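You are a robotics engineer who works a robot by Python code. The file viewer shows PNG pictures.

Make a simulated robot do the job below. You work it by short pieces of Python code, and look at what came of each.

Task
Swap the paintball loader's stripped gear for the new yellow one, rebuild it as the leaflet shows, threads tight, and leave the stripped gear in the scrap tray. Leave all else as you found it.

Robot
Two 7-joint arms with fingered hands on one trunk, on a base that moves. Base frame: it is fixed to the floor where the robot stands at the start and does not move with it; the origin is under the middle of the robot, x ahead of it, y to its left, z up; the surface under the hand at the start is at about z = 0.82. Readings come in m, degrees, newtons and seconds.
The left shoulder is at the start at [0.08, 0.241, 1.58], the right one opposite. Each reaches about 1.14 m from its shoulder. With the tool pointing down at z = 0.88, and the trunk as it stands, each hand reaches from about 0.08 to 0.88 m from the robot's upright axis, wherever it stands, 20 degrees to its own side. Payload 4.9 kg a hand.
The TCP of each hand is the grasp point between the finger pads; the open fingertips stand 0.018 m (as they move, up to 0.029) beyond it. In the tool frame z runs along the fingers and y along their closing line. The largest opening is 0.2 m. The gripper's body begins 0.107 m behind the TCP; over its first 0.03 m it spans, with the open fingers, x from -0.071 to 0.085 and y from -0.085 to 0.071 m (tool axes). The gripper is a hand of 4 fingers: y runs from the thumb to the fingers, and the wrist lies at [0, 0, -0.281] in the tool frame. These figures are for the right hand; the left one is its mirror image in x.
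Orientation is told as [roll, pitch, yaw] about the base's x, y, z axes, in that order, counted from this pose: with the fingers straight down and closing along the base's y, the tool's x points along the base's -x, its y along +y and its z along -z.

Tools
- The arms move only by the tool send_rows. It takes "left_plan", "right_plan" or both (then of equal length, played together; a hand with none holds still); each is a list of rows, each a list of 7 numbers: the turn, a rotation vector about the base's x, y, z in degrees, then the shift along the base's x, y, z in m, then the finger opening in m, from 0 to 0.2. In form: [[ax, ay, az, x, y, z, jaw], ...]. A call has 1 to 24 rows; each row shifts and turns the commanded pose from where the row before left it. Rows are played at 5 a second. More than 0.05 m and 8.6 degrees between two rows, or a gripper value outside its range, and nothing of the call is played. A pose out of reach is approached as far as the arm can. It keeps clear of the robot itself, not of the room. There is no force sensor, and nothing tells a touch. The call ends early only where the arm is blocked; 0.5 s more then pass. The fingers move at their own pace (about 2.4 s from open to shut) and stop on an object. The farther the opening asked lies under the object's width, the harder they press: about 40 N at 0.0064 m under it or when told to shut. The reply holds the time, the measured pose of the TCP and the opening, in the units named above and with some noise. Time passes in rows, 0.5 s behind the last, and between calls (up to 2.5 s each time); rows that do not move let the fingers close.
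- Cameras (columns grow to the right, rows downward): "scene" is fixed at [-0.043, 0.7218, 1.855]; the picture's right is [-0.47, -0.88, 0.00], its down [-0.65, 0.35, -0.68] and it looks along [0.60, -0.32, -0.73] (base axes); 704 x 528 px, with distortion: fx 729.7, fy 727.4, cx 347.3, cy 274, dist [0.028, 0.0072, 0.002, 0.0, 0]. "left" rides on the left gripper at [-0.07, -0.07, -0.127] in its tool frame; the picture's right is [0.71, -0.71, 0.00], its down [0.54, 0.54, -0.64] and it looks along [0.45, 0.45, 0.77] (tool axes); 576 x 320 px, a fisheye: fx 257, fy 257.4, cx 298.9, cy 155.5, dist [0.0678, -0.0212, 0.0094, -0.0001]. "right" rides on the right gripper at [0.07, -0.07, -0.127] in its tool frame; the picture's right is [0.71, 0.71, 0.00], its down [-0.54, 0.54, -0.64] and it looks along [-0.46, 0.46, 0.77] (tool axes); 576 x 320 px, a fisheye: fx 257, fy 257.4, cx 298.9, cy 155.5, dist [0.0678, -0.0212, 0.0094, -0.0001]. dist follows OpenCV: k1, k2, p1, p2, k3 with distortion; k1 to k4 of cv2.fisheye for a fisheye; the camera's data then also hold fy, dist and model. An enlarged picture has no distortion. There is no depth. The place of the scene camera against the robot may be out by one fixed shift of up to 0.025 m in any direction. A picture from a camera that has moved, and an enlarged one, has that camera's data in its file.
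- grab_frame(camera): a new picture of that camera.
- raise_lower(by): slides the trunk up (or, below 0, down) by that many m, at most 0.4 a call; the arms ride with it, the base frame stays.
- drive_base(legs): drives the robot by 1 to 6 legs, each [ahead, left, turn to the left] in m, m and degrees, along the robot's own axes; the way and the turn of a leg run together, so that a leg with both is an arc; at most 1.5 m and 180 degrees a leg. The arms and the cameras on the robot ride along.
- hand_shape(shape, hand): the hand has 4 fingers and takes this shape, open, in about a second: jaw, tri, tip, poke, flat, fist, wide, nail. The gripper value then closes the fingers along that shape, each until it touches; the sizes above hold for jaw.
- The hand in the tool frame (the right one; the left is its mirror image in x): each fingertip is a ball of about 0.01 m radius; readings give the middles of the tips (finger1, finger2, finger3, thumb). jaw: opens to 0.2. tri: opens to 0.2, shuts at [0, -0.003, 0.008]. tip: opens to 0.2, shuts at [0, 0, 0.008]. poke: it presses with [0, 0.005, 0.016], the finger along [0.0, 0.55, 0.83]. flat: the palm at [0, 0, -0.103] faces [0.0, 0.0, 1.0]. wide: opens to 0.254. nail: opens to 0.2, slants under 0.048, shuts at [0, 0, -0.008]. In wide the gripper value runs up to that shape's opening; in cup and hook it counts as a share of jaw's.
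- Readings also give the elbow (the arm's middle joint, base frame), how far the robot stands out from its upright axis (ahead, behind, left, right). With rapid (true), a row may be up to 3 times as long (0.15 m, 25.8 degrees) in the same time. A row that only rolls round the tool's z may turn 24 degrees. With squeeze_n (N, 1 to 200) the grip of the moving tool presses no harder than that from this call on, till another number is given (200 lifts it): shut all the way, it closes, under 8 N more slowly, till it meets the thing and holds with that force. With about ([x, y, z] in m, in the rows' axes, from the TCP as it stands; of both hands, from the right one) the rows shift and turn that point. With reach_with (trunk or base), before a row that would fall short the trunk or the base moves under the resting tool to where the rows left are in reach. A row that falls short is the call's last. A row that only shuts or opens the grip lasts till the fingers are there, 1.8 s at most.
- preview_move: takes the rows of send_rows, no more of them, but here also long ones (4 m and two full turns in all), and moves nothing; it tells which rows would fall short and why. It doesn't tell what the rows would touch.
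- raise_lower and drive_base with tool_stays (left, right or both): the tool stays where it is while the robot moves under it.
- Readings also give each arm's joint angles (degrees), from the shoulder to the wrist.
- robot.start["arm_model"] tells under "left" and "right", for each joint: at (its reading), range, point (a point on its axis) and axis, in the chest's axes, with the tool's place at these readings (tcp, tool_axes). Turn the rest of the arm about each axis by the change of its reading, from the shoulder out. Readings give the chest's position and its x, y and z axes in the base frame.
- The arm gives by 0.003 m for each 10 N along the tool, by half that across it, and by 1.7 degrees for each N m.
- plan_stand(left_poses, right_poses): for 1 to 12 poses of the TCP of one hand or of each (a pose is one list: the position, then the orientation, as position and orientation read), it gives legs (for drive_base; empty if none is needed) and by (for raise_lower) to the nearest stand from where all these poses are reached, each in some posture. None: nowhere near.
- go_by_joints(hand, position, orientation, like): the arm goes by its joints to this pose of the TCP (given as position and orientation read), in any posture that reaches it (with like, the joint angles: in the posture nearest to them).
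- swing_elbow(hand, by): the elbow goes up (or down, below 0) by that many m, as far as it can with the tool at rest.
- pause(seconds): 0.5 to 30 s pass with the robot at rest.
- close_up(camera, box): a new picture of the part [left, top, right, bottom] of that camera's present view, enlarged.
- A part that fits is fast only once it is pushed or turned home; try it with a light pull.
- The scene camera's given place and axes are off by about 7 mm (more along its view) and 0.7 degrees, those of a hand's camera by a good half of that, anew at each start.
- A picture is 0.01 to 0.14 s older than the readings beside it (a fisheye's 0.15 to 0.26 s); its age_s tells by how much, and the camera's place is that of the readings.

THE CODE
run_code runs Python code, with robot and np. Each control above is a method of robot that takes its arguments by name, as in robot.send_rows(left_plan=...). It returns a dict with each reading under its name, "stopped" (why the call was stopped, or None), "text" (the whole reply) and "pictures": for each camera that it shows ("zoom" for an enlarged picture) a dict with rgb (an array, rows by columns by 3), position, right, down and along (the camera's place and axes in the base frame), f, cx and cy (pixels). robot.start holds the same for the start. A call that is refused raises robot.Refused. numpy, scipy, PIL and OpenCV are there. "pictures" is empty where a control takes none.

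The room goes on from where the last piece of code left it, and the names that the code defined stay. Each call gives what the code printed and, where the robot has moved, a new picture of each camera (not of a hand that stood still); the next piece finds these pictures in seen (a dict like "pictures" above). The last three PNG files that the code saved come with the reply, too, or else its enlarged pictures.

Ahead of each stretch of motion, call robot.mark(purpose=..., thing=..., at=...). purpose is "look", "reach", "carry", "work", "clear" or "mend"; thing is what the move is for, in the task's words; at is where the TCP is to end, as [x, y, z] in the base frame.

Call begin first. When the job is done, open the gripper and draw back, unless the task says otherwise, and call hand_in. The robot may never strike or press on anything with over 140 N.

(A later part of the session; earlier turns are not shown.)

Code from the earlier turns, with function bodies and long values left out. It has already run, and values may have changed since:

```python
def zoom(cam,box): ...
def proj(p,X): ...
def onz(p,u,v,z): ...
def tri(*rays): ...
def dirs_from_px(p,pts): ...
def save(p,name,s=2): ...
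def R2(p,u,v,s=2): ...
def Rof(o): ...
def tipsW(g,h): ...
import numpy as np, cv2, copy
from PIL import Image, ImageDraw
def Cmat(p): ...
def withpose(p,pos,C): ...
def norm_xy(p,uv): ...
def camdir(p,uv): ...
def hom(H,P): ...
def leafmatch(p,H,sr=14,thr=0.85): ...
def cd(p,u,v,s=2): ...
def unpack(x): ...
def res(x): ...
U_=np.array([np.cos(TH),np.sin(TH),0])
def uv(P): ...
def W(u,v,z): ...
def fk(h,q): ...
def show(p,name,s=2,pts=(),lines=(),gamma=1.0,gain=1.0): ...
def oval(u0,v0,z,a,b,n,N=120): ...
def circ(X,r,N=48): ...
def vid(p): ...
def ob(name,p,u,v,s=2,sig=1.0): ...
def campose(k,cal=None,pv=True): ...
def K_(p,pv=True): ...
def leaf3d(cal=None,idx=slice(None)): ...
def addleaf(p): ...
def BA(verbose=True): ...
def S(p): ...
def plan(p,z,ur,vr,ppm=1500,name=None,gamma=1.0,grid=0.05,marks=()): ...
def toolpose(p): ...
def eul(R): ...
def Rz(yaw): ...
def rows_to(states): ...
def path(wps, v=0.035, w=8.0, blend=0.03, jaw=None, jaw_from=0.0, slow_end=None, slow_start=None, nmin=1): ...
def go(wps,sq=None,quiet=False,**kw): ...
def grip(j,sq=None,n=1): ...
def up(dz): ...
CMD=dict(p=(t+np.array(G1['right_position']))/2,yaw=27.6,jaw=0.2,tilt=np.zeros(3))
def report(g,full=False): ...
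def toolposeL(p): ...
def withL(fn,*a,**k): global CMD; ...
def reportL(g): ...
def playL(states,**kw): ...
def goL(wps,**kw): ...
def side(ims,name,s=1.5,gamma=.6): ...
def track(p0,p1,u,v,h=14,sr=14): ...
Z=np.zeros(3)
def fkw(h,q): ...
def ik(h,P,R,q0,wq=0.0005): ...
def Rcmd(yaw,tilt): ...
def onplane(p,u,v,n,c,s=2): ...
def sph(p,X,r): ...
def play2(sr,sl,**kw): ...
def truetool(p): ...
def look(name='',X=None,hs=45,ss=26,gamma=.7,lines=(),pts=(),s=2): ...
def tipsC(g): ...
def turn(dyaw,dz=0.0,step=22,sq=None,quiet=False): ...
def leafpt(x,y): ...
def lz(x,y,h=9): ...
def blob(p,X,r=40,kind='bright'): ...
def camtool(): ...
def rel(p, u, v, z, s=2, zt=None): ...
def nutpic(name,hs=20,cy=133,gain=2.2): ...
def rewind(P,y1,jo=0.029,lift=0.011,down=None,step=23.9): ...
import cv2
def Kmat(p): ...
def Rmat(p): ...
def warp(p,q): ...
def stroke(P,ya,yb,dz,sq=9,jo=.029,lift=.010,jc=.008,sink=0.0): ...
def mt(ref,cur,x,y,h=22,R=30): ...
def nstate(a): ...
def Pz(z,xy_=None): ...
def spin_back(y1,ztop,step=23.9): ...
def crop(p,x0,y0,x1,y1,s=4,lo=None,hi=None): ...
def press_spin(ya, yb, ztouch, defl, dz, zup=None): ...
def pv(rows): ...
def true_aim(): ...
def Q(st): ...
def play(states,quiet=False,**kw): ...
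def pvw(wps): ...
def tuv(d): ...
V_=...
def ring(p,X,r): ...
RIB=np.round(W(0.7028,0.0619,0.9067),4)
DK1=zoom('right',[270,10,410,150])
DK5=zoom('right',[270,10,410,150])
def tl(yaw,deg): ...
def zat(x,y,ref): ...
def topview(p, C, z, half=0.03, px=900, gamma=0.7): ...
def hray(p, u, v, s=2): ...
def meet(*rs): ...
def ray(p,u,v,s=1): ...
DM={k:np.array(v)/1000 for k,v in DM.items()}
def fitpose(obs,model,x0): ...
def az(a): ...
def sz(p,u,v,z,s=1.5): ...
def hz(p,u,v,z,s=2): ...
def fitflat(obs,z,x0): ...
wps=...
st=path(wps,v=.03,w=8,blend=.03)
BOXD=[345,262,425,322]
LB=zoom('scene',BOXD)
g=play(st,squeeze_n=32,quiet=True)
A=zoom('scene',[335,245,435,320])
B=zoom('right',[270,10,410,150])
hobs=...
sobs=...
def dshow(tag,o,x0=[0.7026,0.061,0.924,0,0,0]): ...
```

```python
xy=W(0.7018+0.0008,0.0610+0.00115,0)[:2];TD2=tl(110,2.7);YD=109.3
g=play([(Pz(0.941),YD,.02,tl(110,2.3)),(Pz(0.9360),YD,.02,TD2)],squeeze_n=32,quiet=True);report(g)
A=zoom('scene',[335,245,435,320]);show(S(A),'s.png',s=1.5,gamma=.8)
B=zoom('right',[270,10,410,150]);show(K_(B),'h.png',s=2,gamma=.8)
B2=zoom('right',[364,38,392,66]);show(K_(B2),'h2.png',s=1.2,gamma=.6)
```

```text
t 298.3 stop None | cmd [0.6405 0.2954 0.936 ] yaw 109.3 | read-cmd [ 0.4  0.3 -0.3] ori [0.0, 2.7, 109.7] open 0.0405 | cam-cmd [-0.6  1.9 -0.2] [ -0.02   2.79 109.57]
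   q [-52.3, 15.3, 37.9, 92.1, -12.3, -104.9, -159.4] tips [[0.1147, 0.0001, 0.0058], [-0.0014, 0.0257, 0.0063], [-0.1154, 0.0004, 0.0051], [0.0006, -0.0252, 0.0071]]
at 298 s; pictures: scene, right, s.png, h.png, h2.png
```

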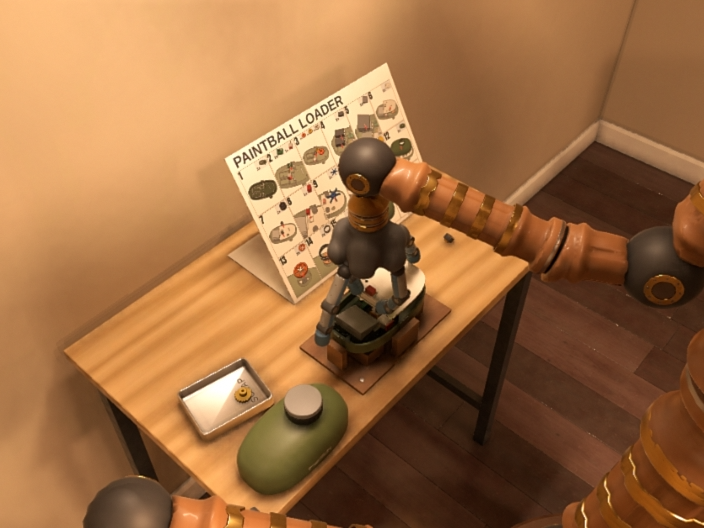

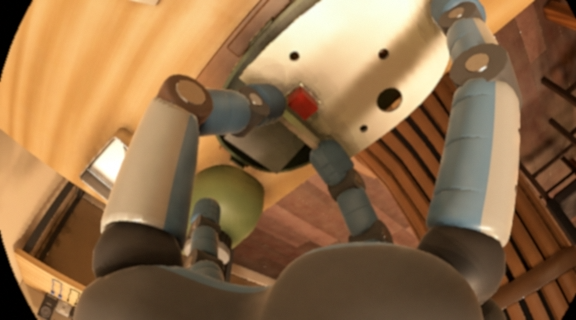

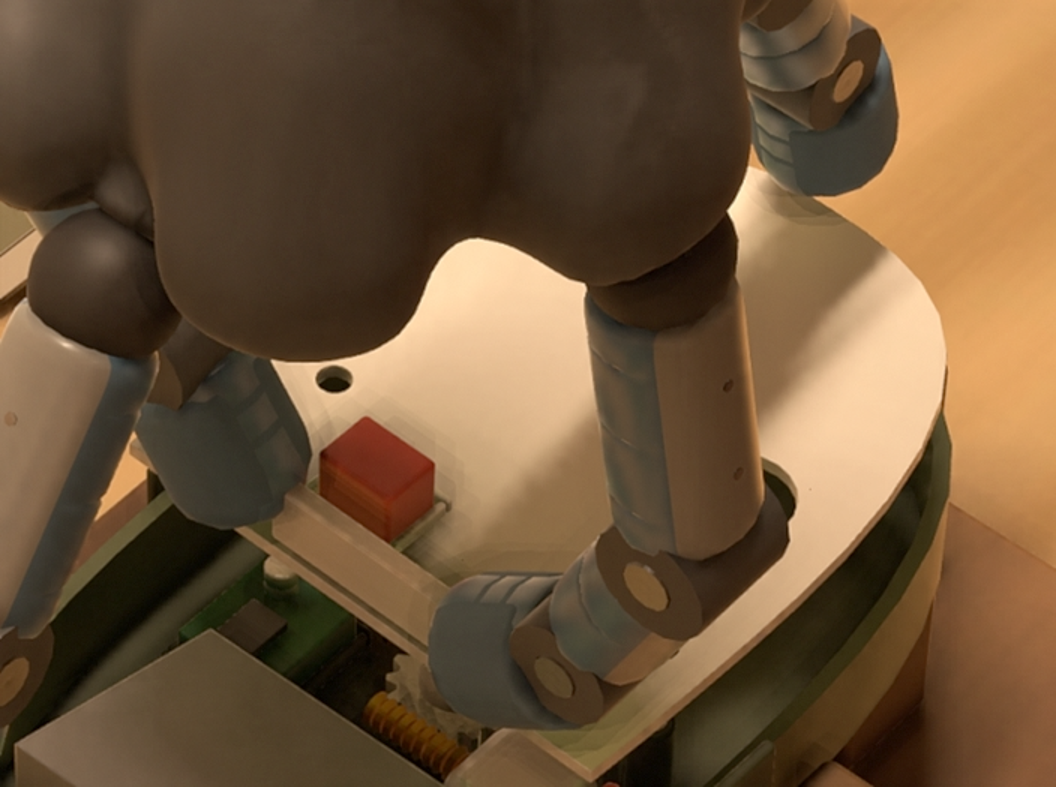

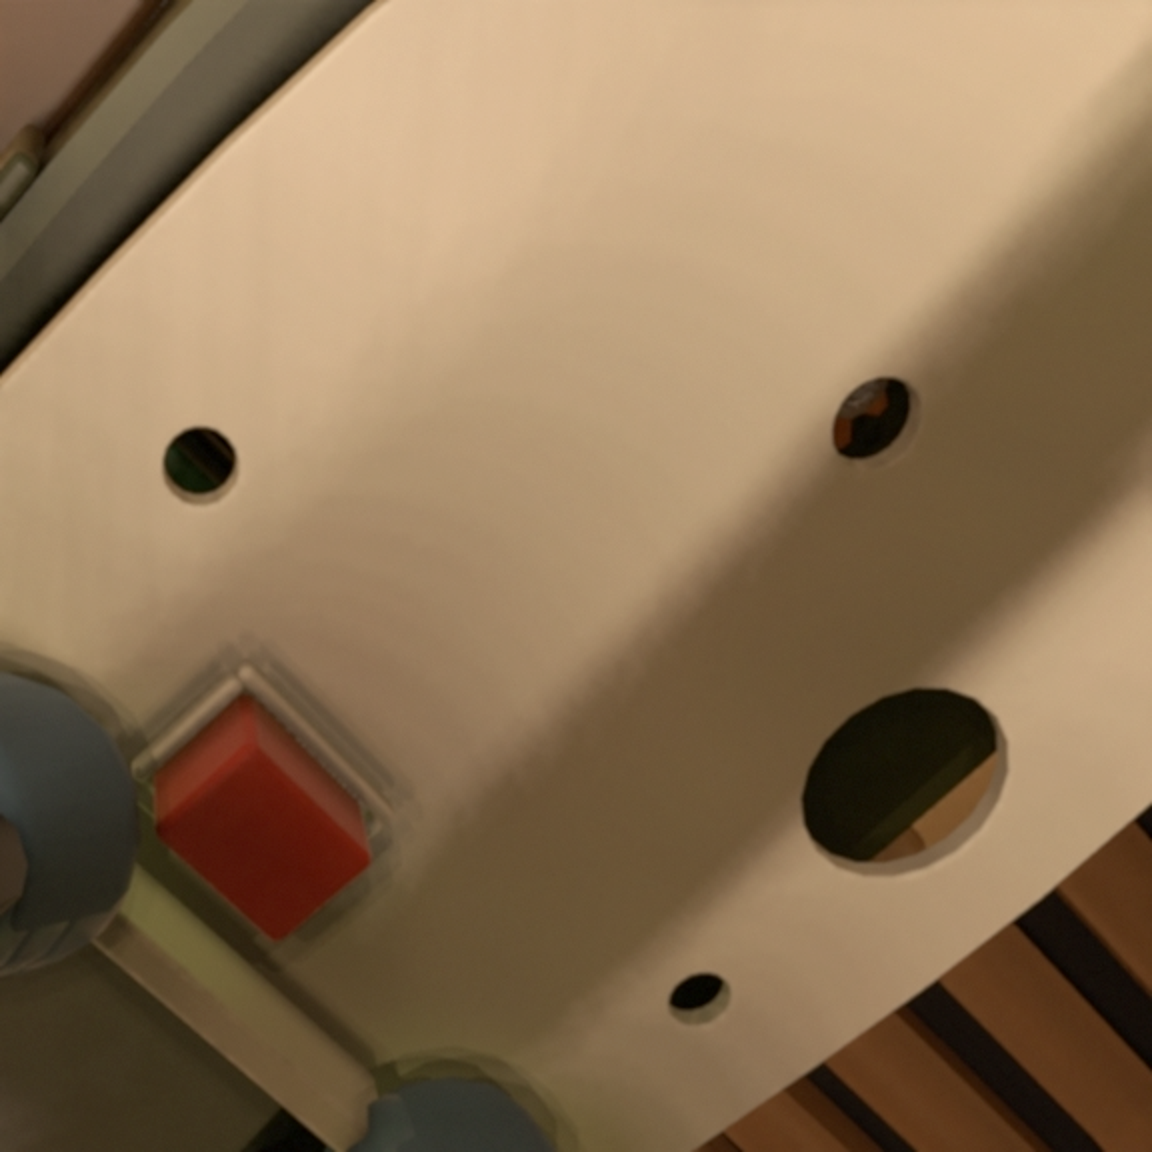

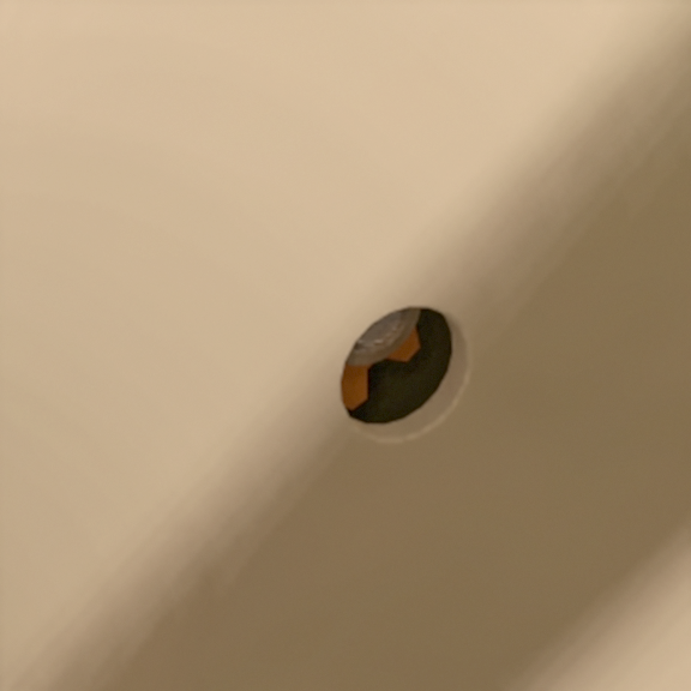

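```python
DH3=B
hobs=[(k,hray(B,*p,2)) for k,p in dict(hf=(200,466),hs=(877,423),big=(905,782),hn=(700,999),bff=(253,745),bnf=(371,860),bnb=(279,940),bfb=(156,830)).items()]
sobs=[(k,ray(S(A),*p,1.5)) for k,p in dict(hf=(334,379),bff=(365,416),bnf=(434,461),bnb=(389,503),bfb=(319,457),cn=(593,779),cf=(130,443)).items()]
dshow('hand',hobs);x,Rd,td=dshow('both',hobs+sobs)
# draw the expected shaft top rim in the small hand picture
def hproj(p,X):
    o,C=camtool();R=Rcmd(CMD['yaw']+0.4,CMD['tilt']);c=(np.atleast_2d(X)-(CMD['p']+[0,0,.0013]+R@o))@(R@C)
    # invert cd numerically by a homography fit
    g_=np.array([[0,0],[500,0],[0,500],[500,500],[250,250]],float);d=np.array([cd(p,u,v,1) for u,v in g_]);Hh,_=cv2.findHomography(d[:,:2]/d[:,2:],g_)
    return cv2.perspectiveTransform((c[:,:2]/c[:,2:])[None],Hh)[0]
def circ(C,r,n=60):
    a=np.linspace(0,2*np.pi,n)[:,None];return np.array(C)+r*(np.cos(a)*U_+np.sin(a)*V_)
def hshow(p,name,lines=(),s=2,gamma=.6,gain=1):
    a=(np.clip(p['rgb']/255.*gain,0,1)**gamma*255).astype(np.uint8);im=Image.fromarray(a).resize((int(576*s),int(576*s)),Image.BICUBIC);d=ImageDraw.Draw(im)
    cols=[(0,255,255),(255,0,255),(0,255,0),(255,255,0)]
    for i,L in enumerate(lines):
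        for u,v in (hproj(p,L)+.5)*s-.5: d.ellipse([u-1,v-1,u+1,v+1],fill=cols[i%4])
    im.save(name)
hs_=td+Rd@DM['hs']
hshow(B2,'h2.png',lines=[circ(W(0.7037,-0.0109,0.911),.003),circ(hs_,.00365)],s=2)
```

```text
hand [ 0.7025  0.0625  0.9142  0.235   0.5799 -1.754 ] maxerr 0.27
     hf [0.7373 0.0308 0.9137]
     hn [0.6659 0.0329 0.9144]
     hs [ 0.7005 -0.0099  0.9139]
both [ 0.7031  0.0623  0.9146 -0.7581 -0.7126 -1.8972] maxerr 0.72
     hf [0.7379 0.0305 0.9154]
     hn [0.6665 0.0328 0.9145]
     hs [ 0.7009 -0.0102  0.9155]
at 298 s; pictures: h2.png
```

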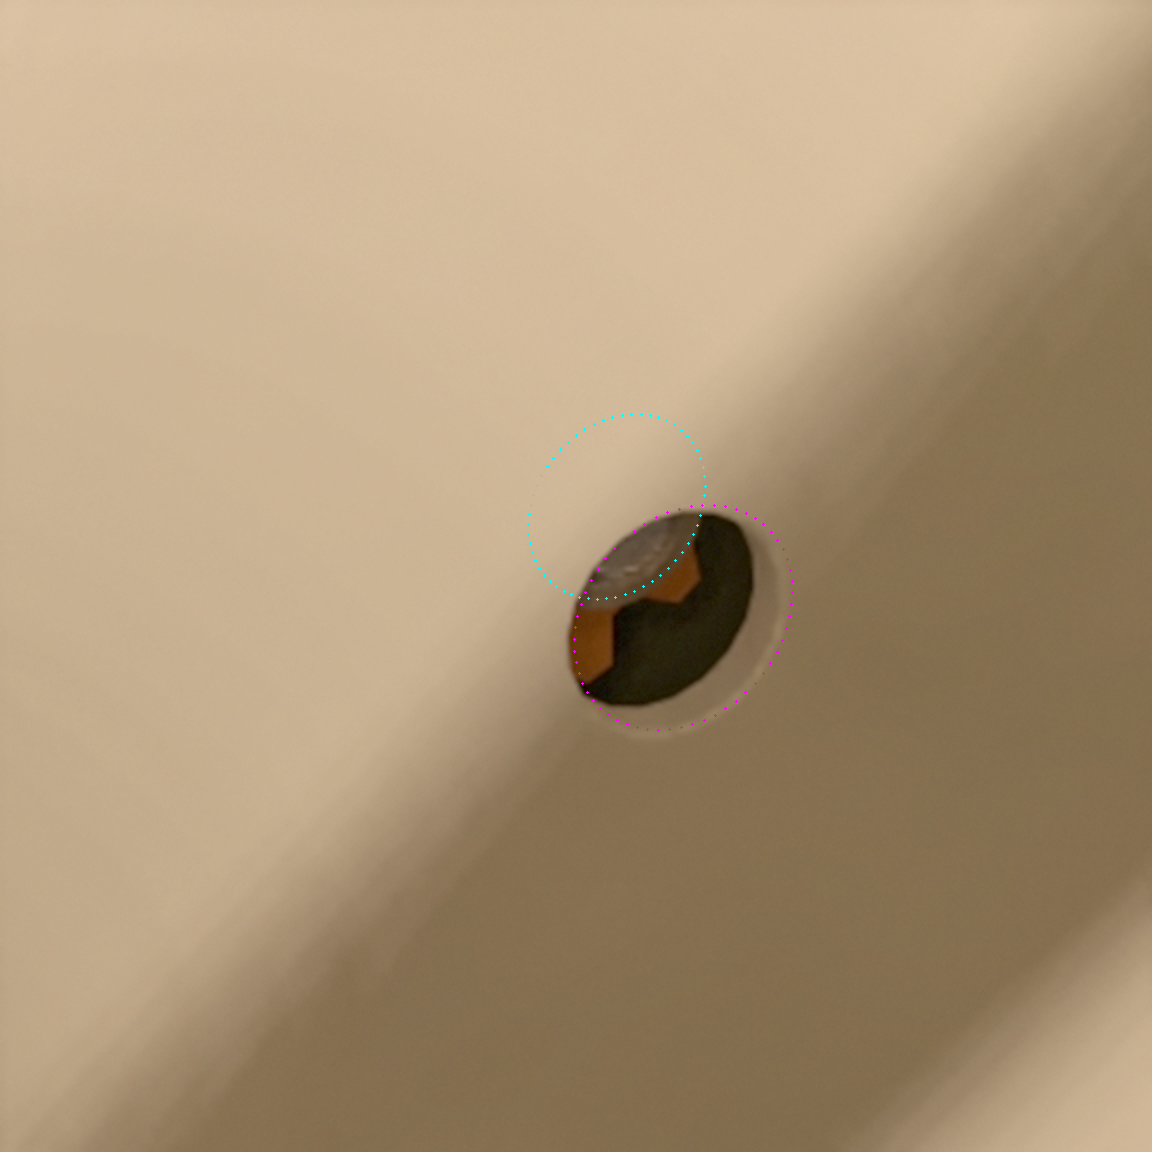

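```python
xy=(np.array([*xy,0])+0.0005*U_-0.0009*V_)[:2];YD=111.2
g=play([(Pz(0.9368),YD,.02,TD2)],squeeze_n=32,quiet=True);report(g)
A=zoom('scene',[335,245,435,320]);show(S(A),'s.png',s=1.5,gamma=.8)
B=zoom('right',[270,10,410,150]);show(K_(B),'h.png',s=2,gamma=.8)
B2=zoom('right',[368,40,396,68]);hshow(B2,'h2.png',lines=[circ(W(0.7037,-0.0109,0.911),.003)],s=1.5)
```

```text
t 299.0 stop None | cmd [0.6413 0.2947 0.9368] yaw 111.2 | read-cmd [ 0.3 -0.9 -0.5] ori [0.0, 2.8, 111.6] open 0.0405 | cam-cmd [ 0.1 -0.3  0.5] [ -0.06   2.85 111.58]
   q [-51.9, 15.1, 37.4, 92.3, -12.1, -105.0, -161.5] tips [[0.1147, 0.0001, 0.0058], [-0.001, 0.0258, 0.0066], [-0.1154, 0.0004, 0.0051], [0.0006, -0.0252, 0.0071]]
at 299 s; pictures: scene, s.png, h.png, h2.png
```

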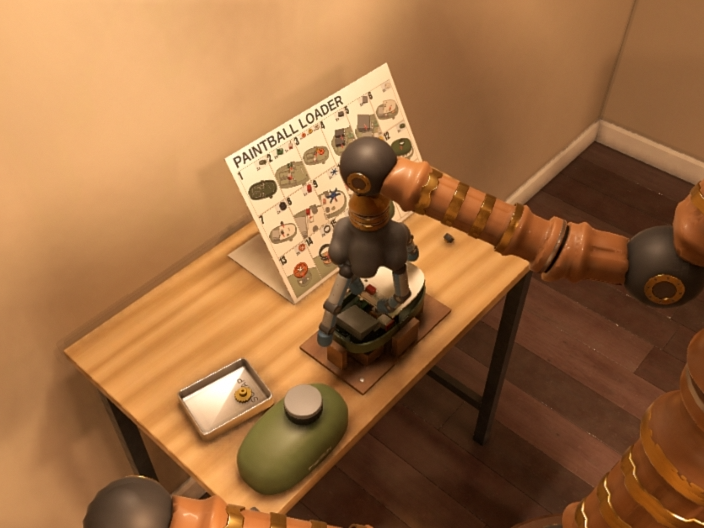

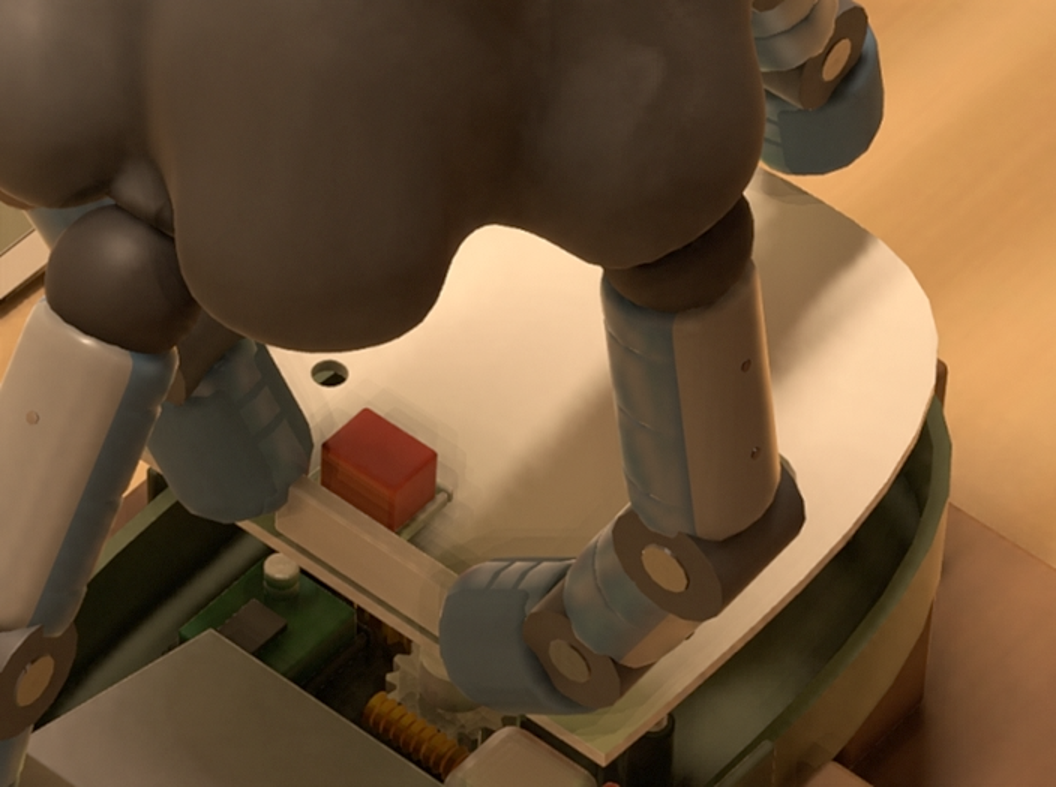

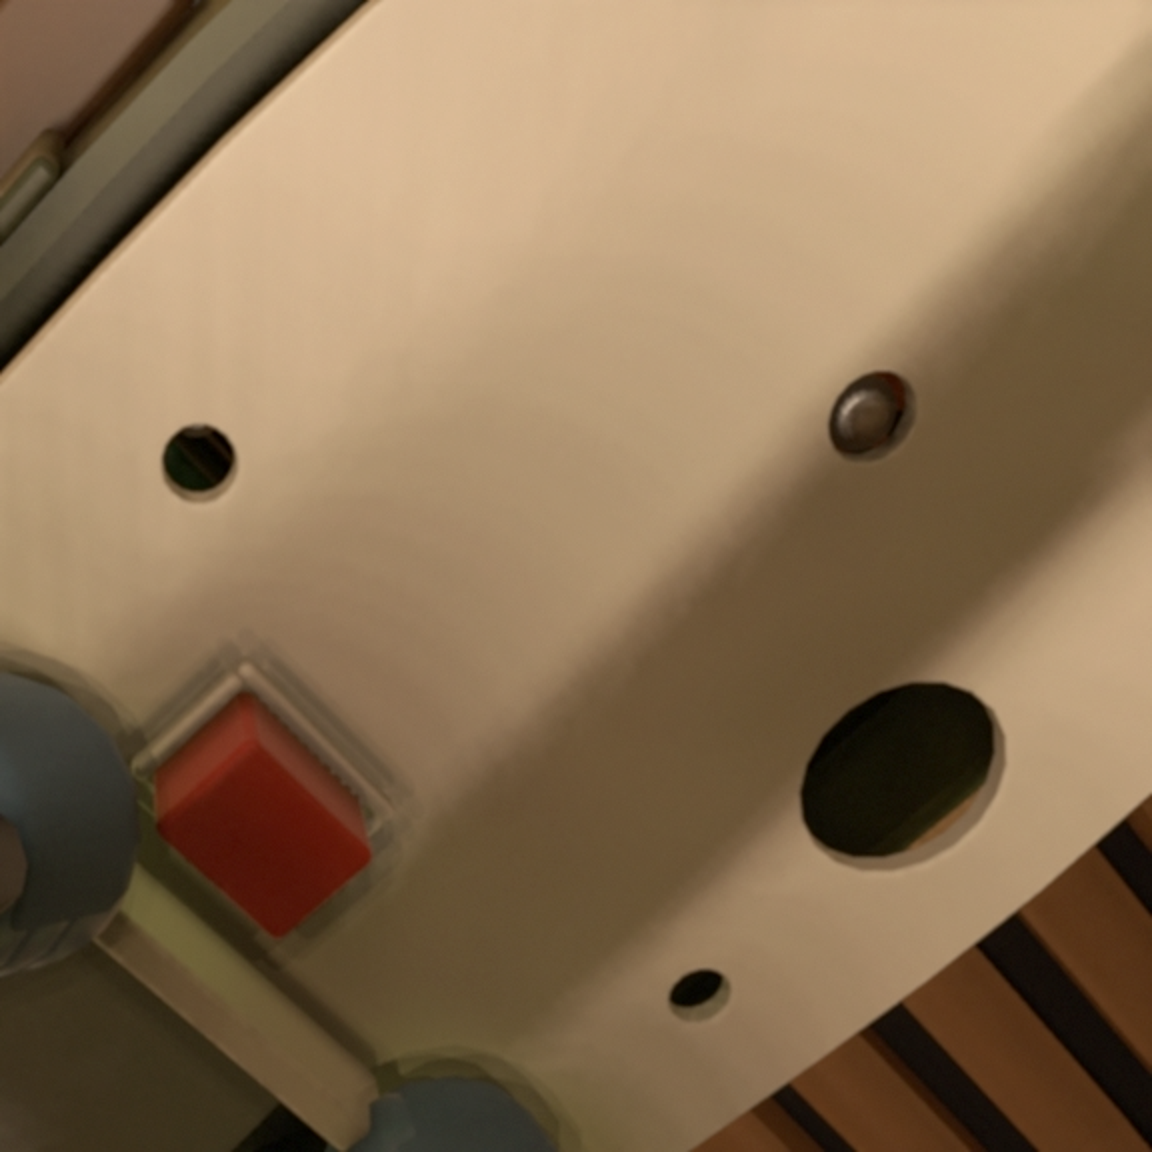

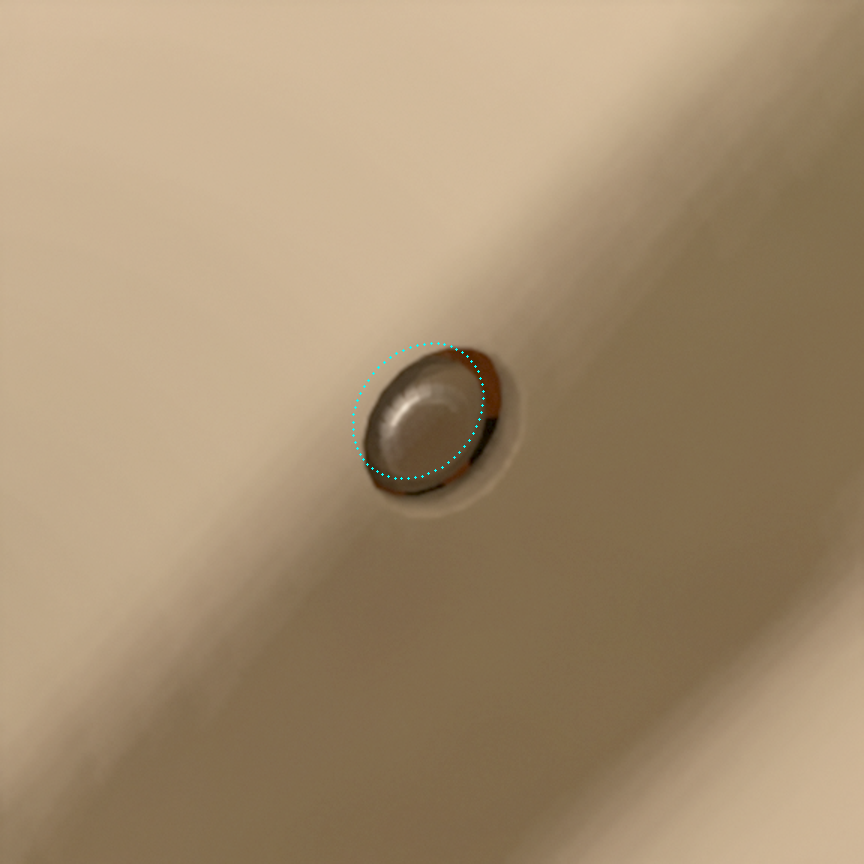

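```python
xy=(np.array([*xy,0])+0.0003*V_)[:2]
g=play([(Pz(z),YD,.02,TD2) for z in (0.9345,0.931,0.927,0.9235)],squeeze_n=32,quiet=True);report(g)
A=zoom('scene',[335,245,435,320]);show(S(A),'s.png',s=1.5,gamma=.8)
B=zoom('right',[270,10,410,150]);hshow(B,'h.png',lines=[circ(W(0.7397,0.0306,0.898),.0015,30),circ(W(0.668,0.0306,0.898),.0015,30)],gamma=.7)
```

```text
t 300.1 stop None | cmd [0.6412 0.295  0.9235] yaw 111.2 | read-cmd [-0.8  1.5  4.1] ori [-0.1, 3.8, 111.5] open 0.0405 | cam-cmd [-0.1  0.5  5.2] [ -0.22   3.8  111.6 ]
   q [-51.8, 15.3, 36.9, 90.7, -13.0, -103.9, -160.9] tips [[0.1163, -0.0003, 0.0045], [0.0009, 0.0264, 0.0056], [-0.1154, 0.0004, 0.0051], [0.0006, -0.0252, 0.0071]]
at 300 s; pictures: scene, right, s.png, h.png
```

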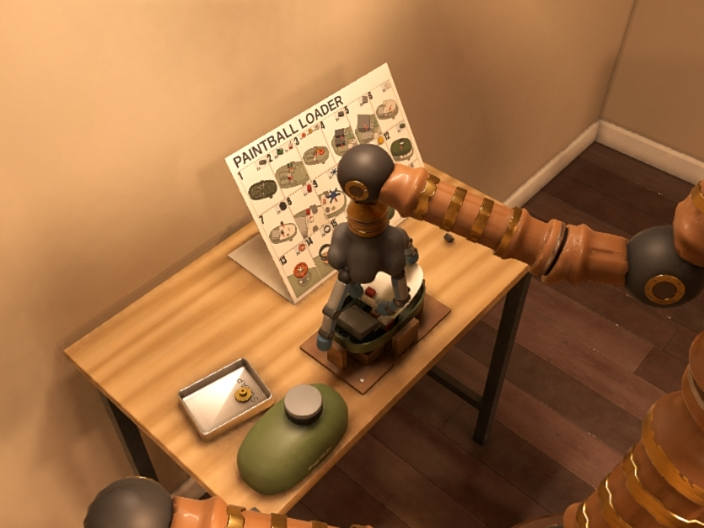

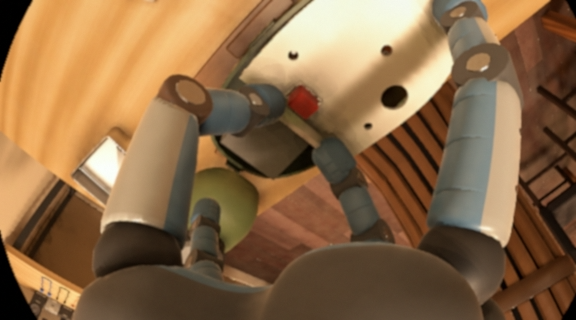

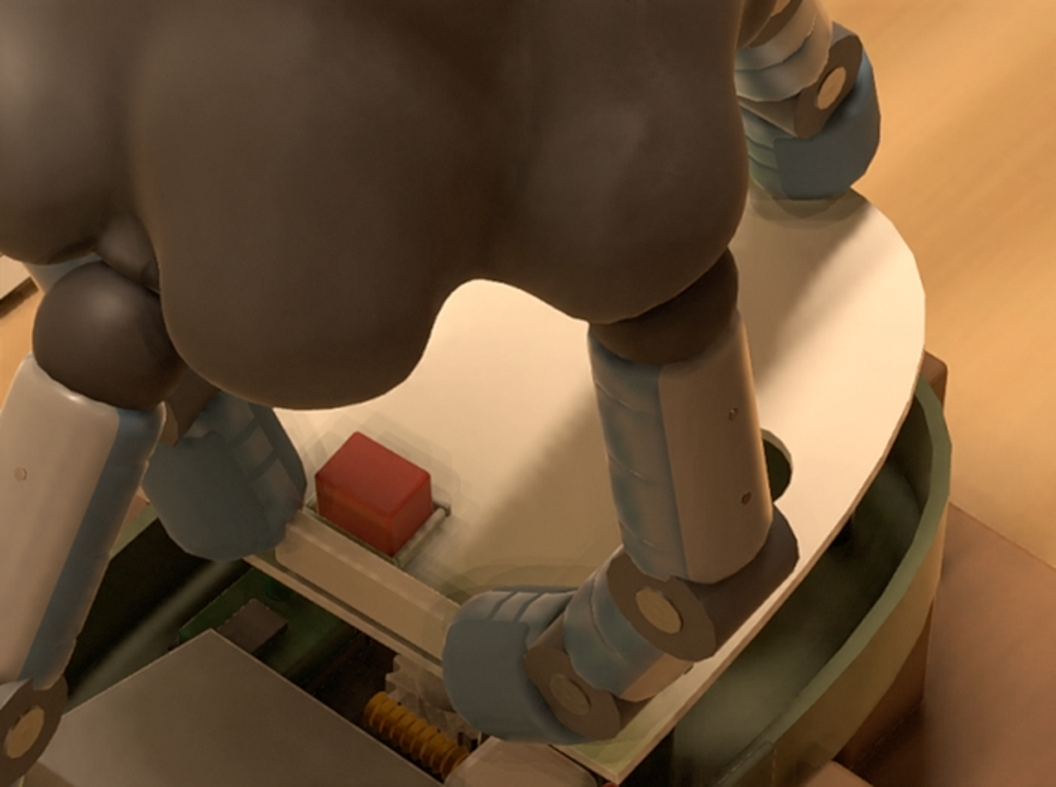

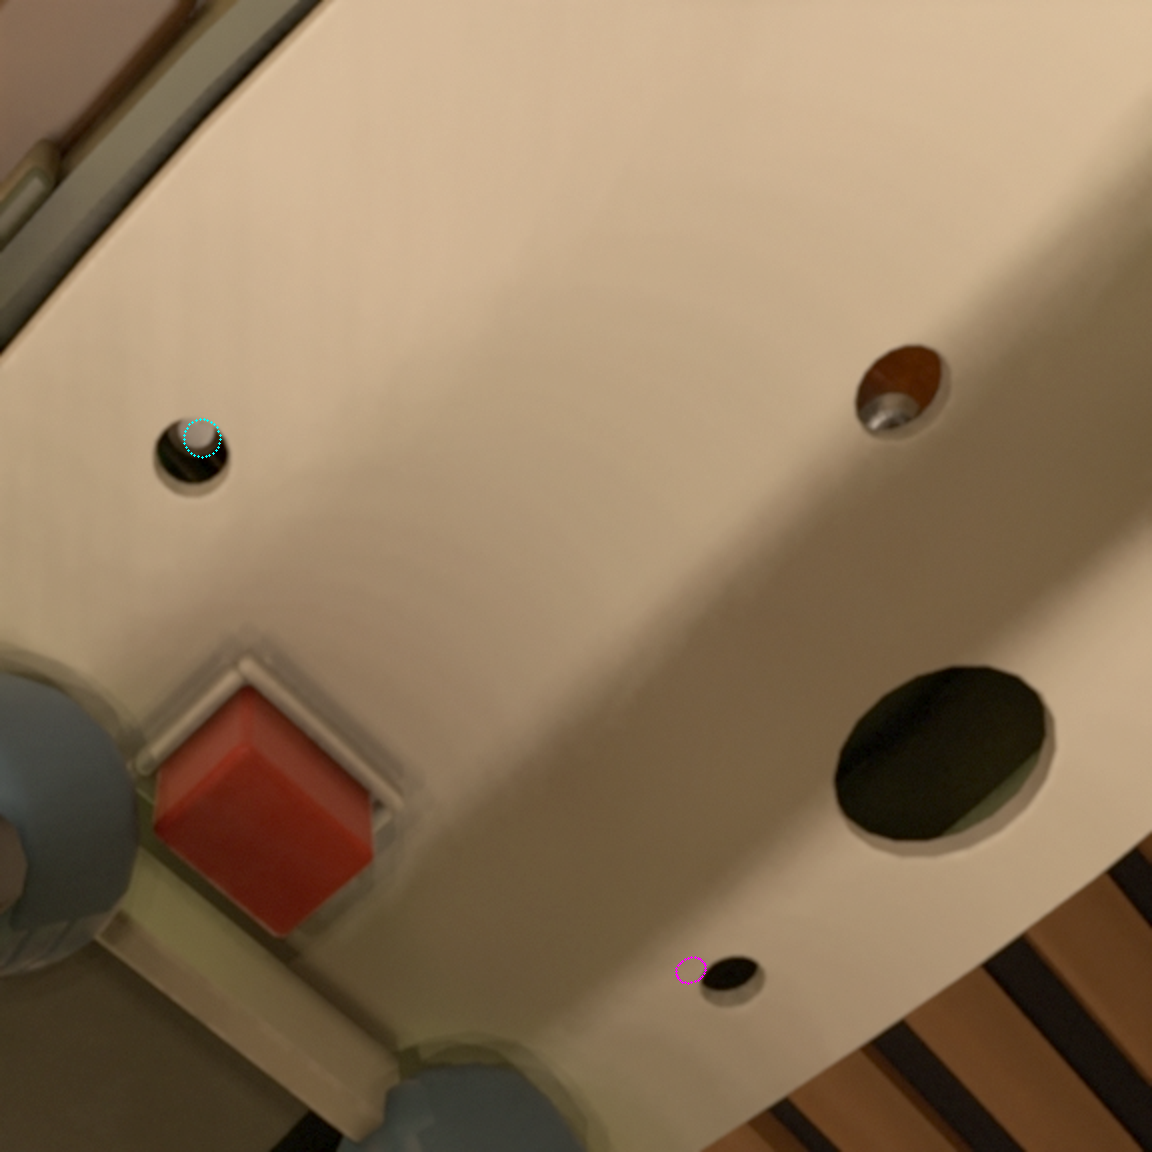

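```python
DH4=B
# use the measured deflection for the hand rays
keep={k:np.copy(v) for k,v in CMD.items()}
CMD['p']=keep['p']+[-.0004,.0004,.0042];CMD['tilt']=tl(110,3.7)
hobs=[(k,hray(B,*p,2)) for k,p in dict(hf=(192,457),hs=(903,392),big=(946,761),hn=(732,982),bff=(247,744),bnf=(373,856),bnb=(281,936),bfb=(153,829)).items()]
sobs=[(k,ray(S(A),*p,1.5)) for k,p in dict(bff=(358,432),bnf=(431,474),bnb=(387,521),bfb=(315,477),cn=(617,778)).items()]
dshow('hand',hobs);x,Rd,td=dshow('both',hobs+sobs)
print('shaft top by hand',uv(hz(B,884,424,0.912)),'far stud',uv(hz(B,200,434,0.898)))
CMD['p']=keep['p'];CMD['tilt']=keep['tilt']
B2=zoom('right',[372,36,400,64]);hshow(B2,'h2.png',s=1.5)
show(warp(S(LB),S(A)),'lbw.png',s=1.5,gamma=.8)
print(mt(warp(S(LB),S(A)),S(A),213,640,h=14),mt(warp(S(LB),S(A)),S(A),760,760,h=14),mt(warp(S(LB),S(A)),S(A),410,730,h=14))
```

```text
hand [ 0.7031  0.0595  0.9066 -6.1209  0.7016  2.9378] maxerr 0.23
     hf [0.7404 0.031  0.9093]
     hn [0.669  0.0272 0.9104]
     hs [ 0.7071 -0.0125  0.9143]
both [ 0.7036  0.0594  0.9075 -5.7616 -0.2272  2.6086] maxerr 0.40
     hf [0.7408 0.0306 0.9106]
     hn [0.6694 0.0272 0.9105]
     hs [ 0.7071 -0.0127  0.9148]
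shaft top by hand [ 0.7049 -0.0104  0.912 ] far stud [0.7388 0.0313 0.898 ]
[-0.6299 -1.2416  0.902 ] [ 19.7608 -19.1534   0.842 ] [ 13.253  -43.5227   0.6617]
at 300 s; pictures: h2.png, lbw.png
```

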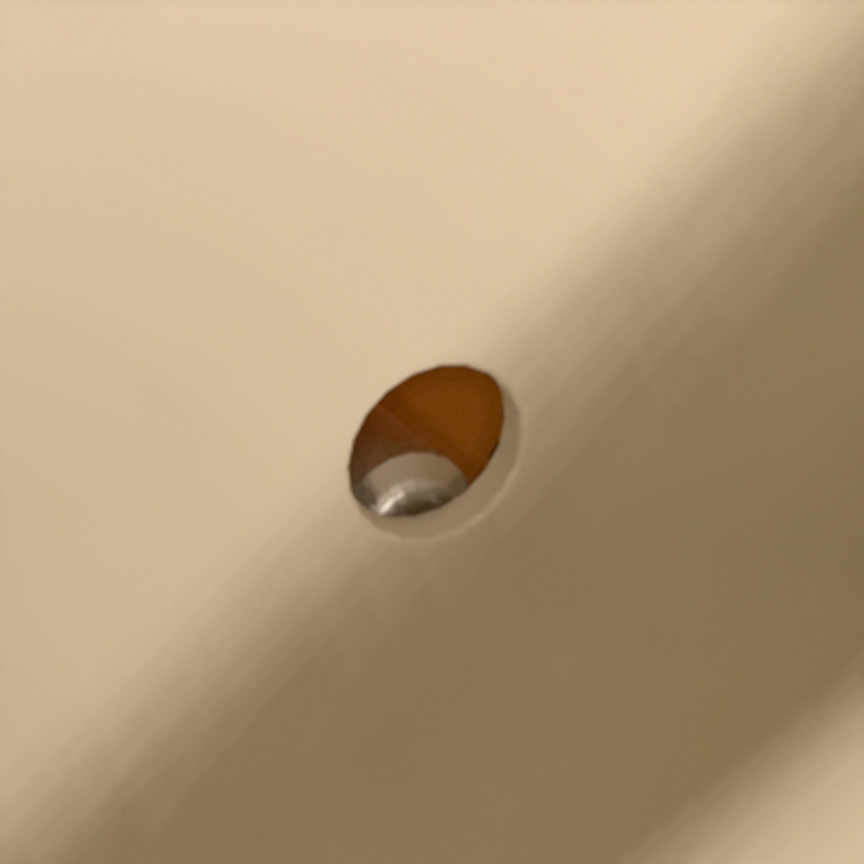

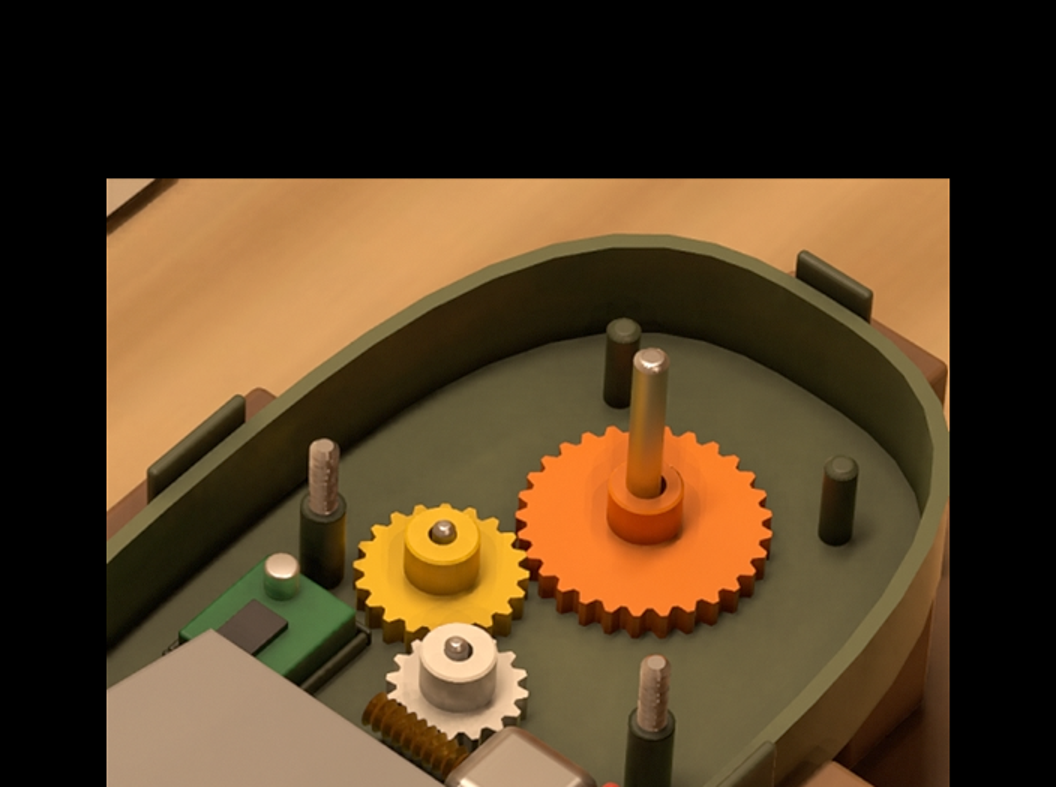

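```python
robot.mark(purpose='mend',thing='deck',at=RIB.tolist())
YD=109.3;TD2=tl(110,0.8)
g=play([(Pz(0.930),111.2,.02,tl(110,2.2)),(Pz(0.9355),110.5,.02,tl(110,1.4)),(Pz(0.9385),YD,.02,TD2)],quiet=True);report(g)
A=zoom('scene',[335,245,435,320]);show(S(A),'s.png',s=1.5,gamma=.8)
B=zoom('right',[270,10,410,150]);hshow(B,'h.png',gamma=.7)
B2=zoom('right',[370,38,398,66]);hshow(B2,'h2.png',lines=[circ(W(0.7037,-0.0109,0.911),.003)],s=1.5)
```

```text
t 301.1 stop None | cmd [0.6412 0.295  0.9385] yaw 109.3 | read-cmd [ 0.9 -0.1  0.6] ori [-0.3, 0.7, 109.9] open 0.0406 | cam-cmd [1.2 0.8 1.9] [ -0.2    0.73 109.92]
   q [-51.6, 14.6, 37.8, 93.4, -9.9, -104.7, -160.0] tips [[0.115, -0.0003, 0.0062], [-0.0012, 0.0264, 0.0063], [-0.1154, 0.0004, 0.0051], [0.0006, -0.0252, 0.0071]]
at 301 s; pictures: scene, right, s.png, h.png, h2.png
```

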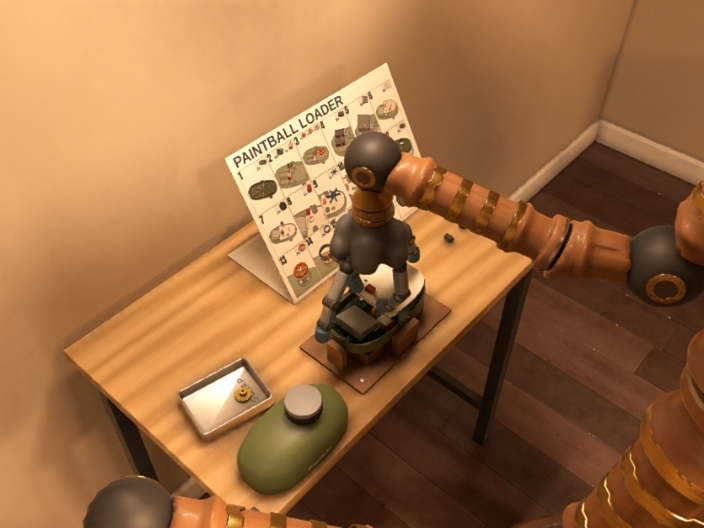

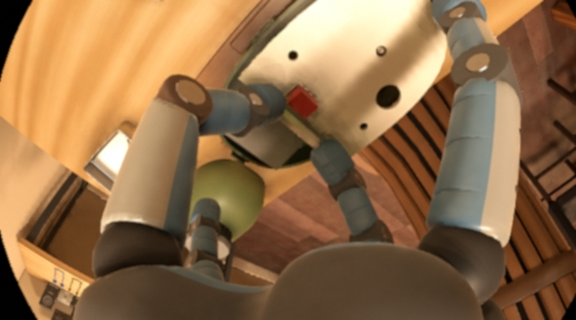

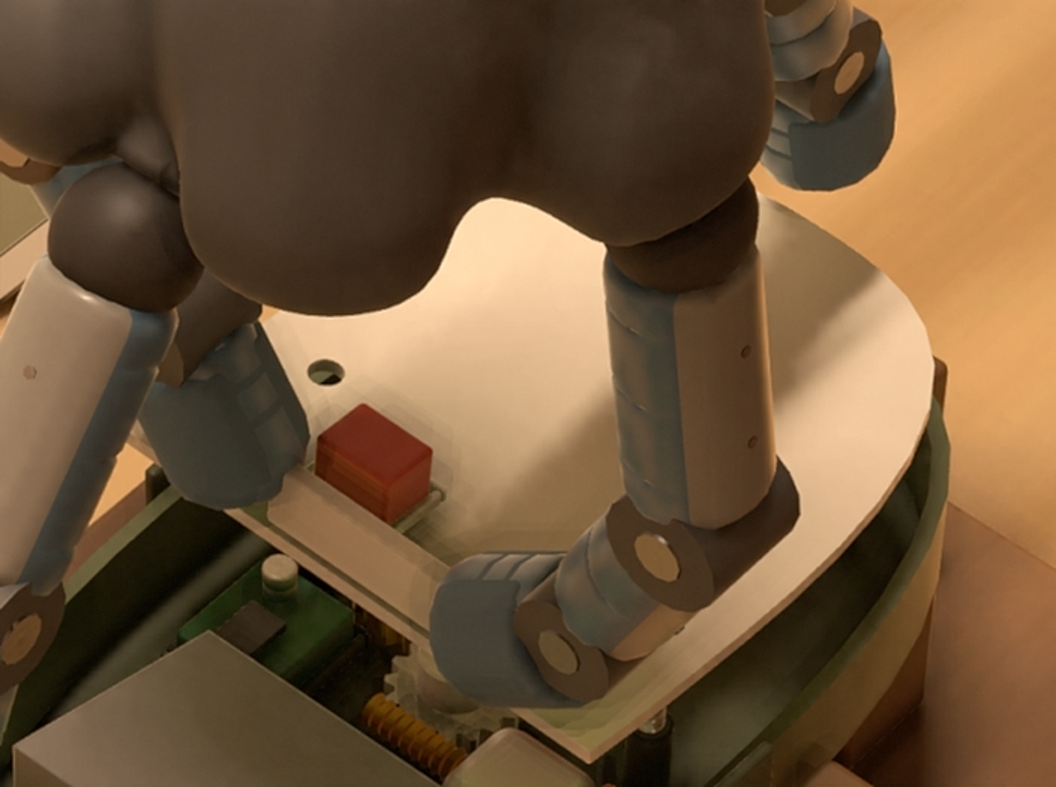

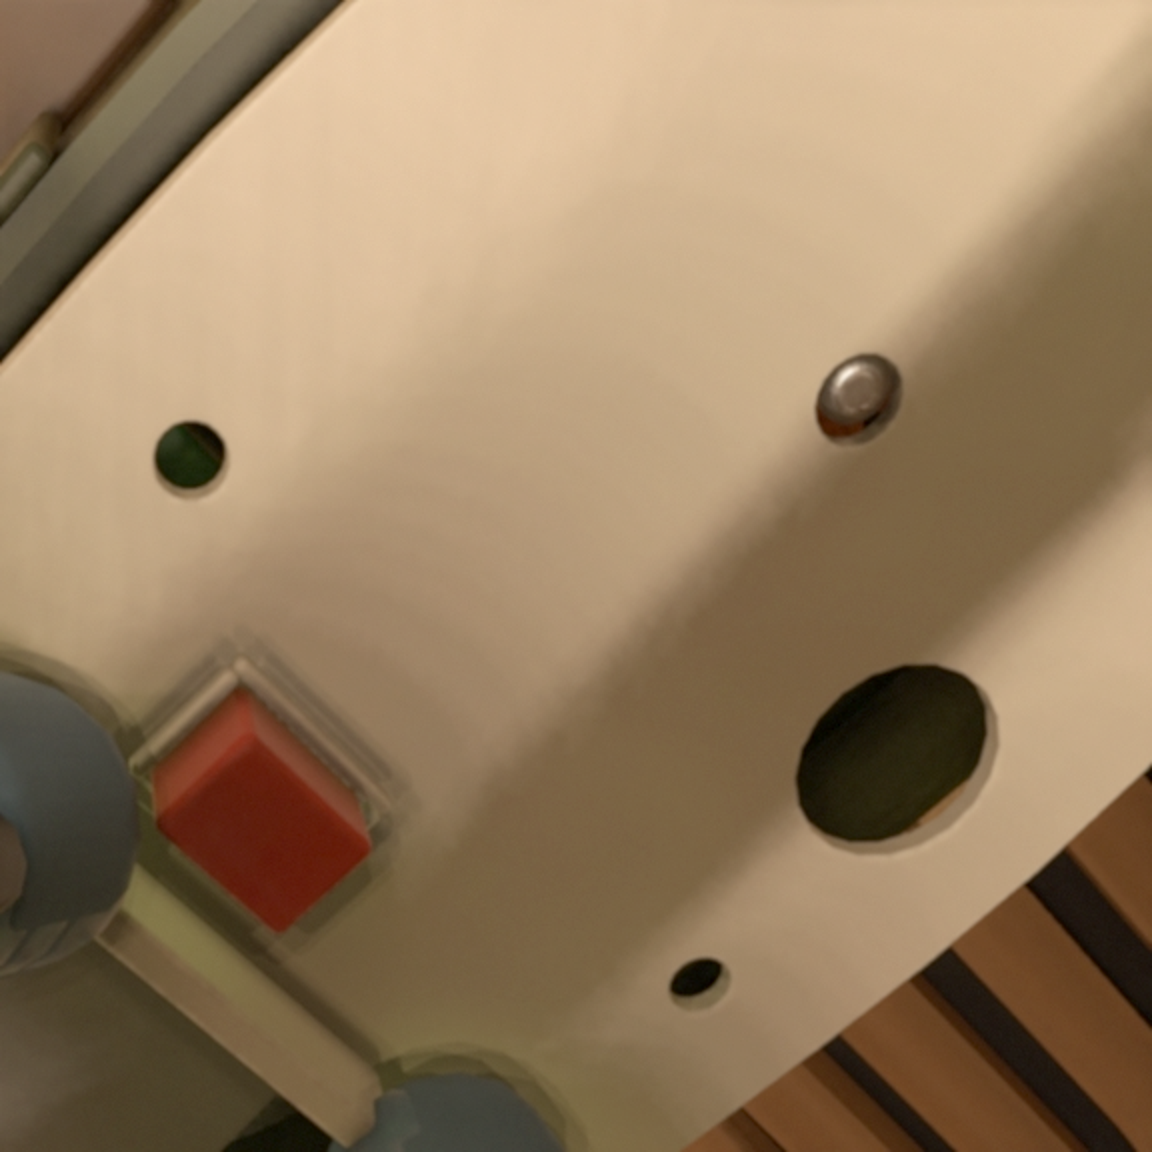

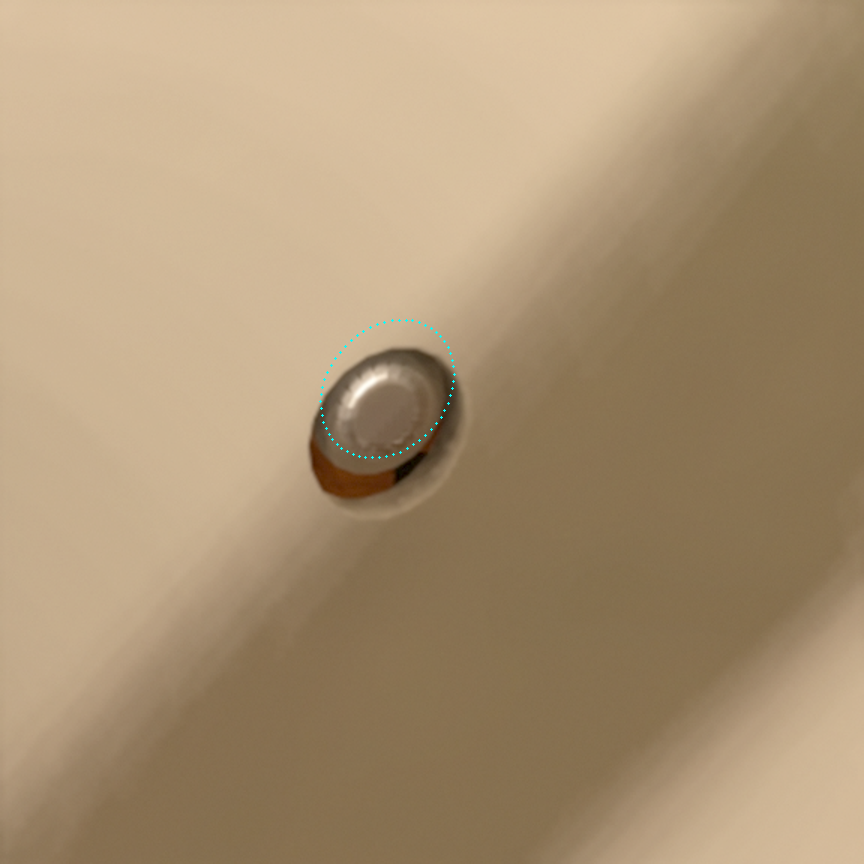

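```python
DH5=B
hobs=[(k,hray(B,*p,2)) for k,p in dict(hf=(190,459),hs=(860,399),big=(898,760),hn=(700,984),bff=(250,739),bnf=(372,847),bnb=(281,933),bfb=(157,825)).items()]
sobs=[(k,ray(S(A),*p,1.5)) for k,p in dict(hf=(325,372),bff=(362,403),bnf=(432,446),bnb=(387,487),bfb=(317,442),cn=(591,753)).items()]
dshow('hand',hobs);x,Rd,td=dshow('both',hobs+sobs)
for z in (0.911,0.912,0.913): print('shaft top by hand',uv(hz(B2,381,411,z,1.5)))
for z in (0.912,0.913,0.914):print('hole top',uv(hz(B2,389,434,z,1.5)))
print(mt(warp(S(LB),S(A)),S(A),213,640,h=14),mt(warp(S(LB),S(A)),S(A),281,570,h=10,R=8),mt(warp(S(LB),S(A)),S(A),765,755,h=12,R=8))
```

```text
hand [ 0.7032  0.0624  0.9169  4.1959  0.342  -0.7576] maxerr 0.36
     hf [0.7386 0.0315 0.9144]
     hn [0.6671 0.0323 0.9149]
     hs [ 0.7025 -0.0099  0.9116]
both [ 0.7041  0.0621  0.918   3.769  -0.4366 -0.9852] maxerr 0.75
     hf [0.7394 0.031  0.9162]
     hn [0.6679 0.0321 0.9157]
     hs [ 0.7031 -0.0102  0.9132]
shaft top by hand [ 0.7031 -0.0102  0.911 ]
shaft top by hand [ 0.7035 -0.0101  0.912 ]
shaft top by hand [ 0.704  -0.0101  0.913 ]
hole top [ 0.7024 -0.0098  0.912 ]
hole top [ 0.7029 -0.0098  0.913 ]
hole top [ 0.7033 -0.0098  0.914 ]
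[-2.5766 -0.1952  0.9456] [-3.4563  1.4799  0.8889] [-12.     -12.       0.7145]
at 301 s; pictures: none, as the robot has not moved
```

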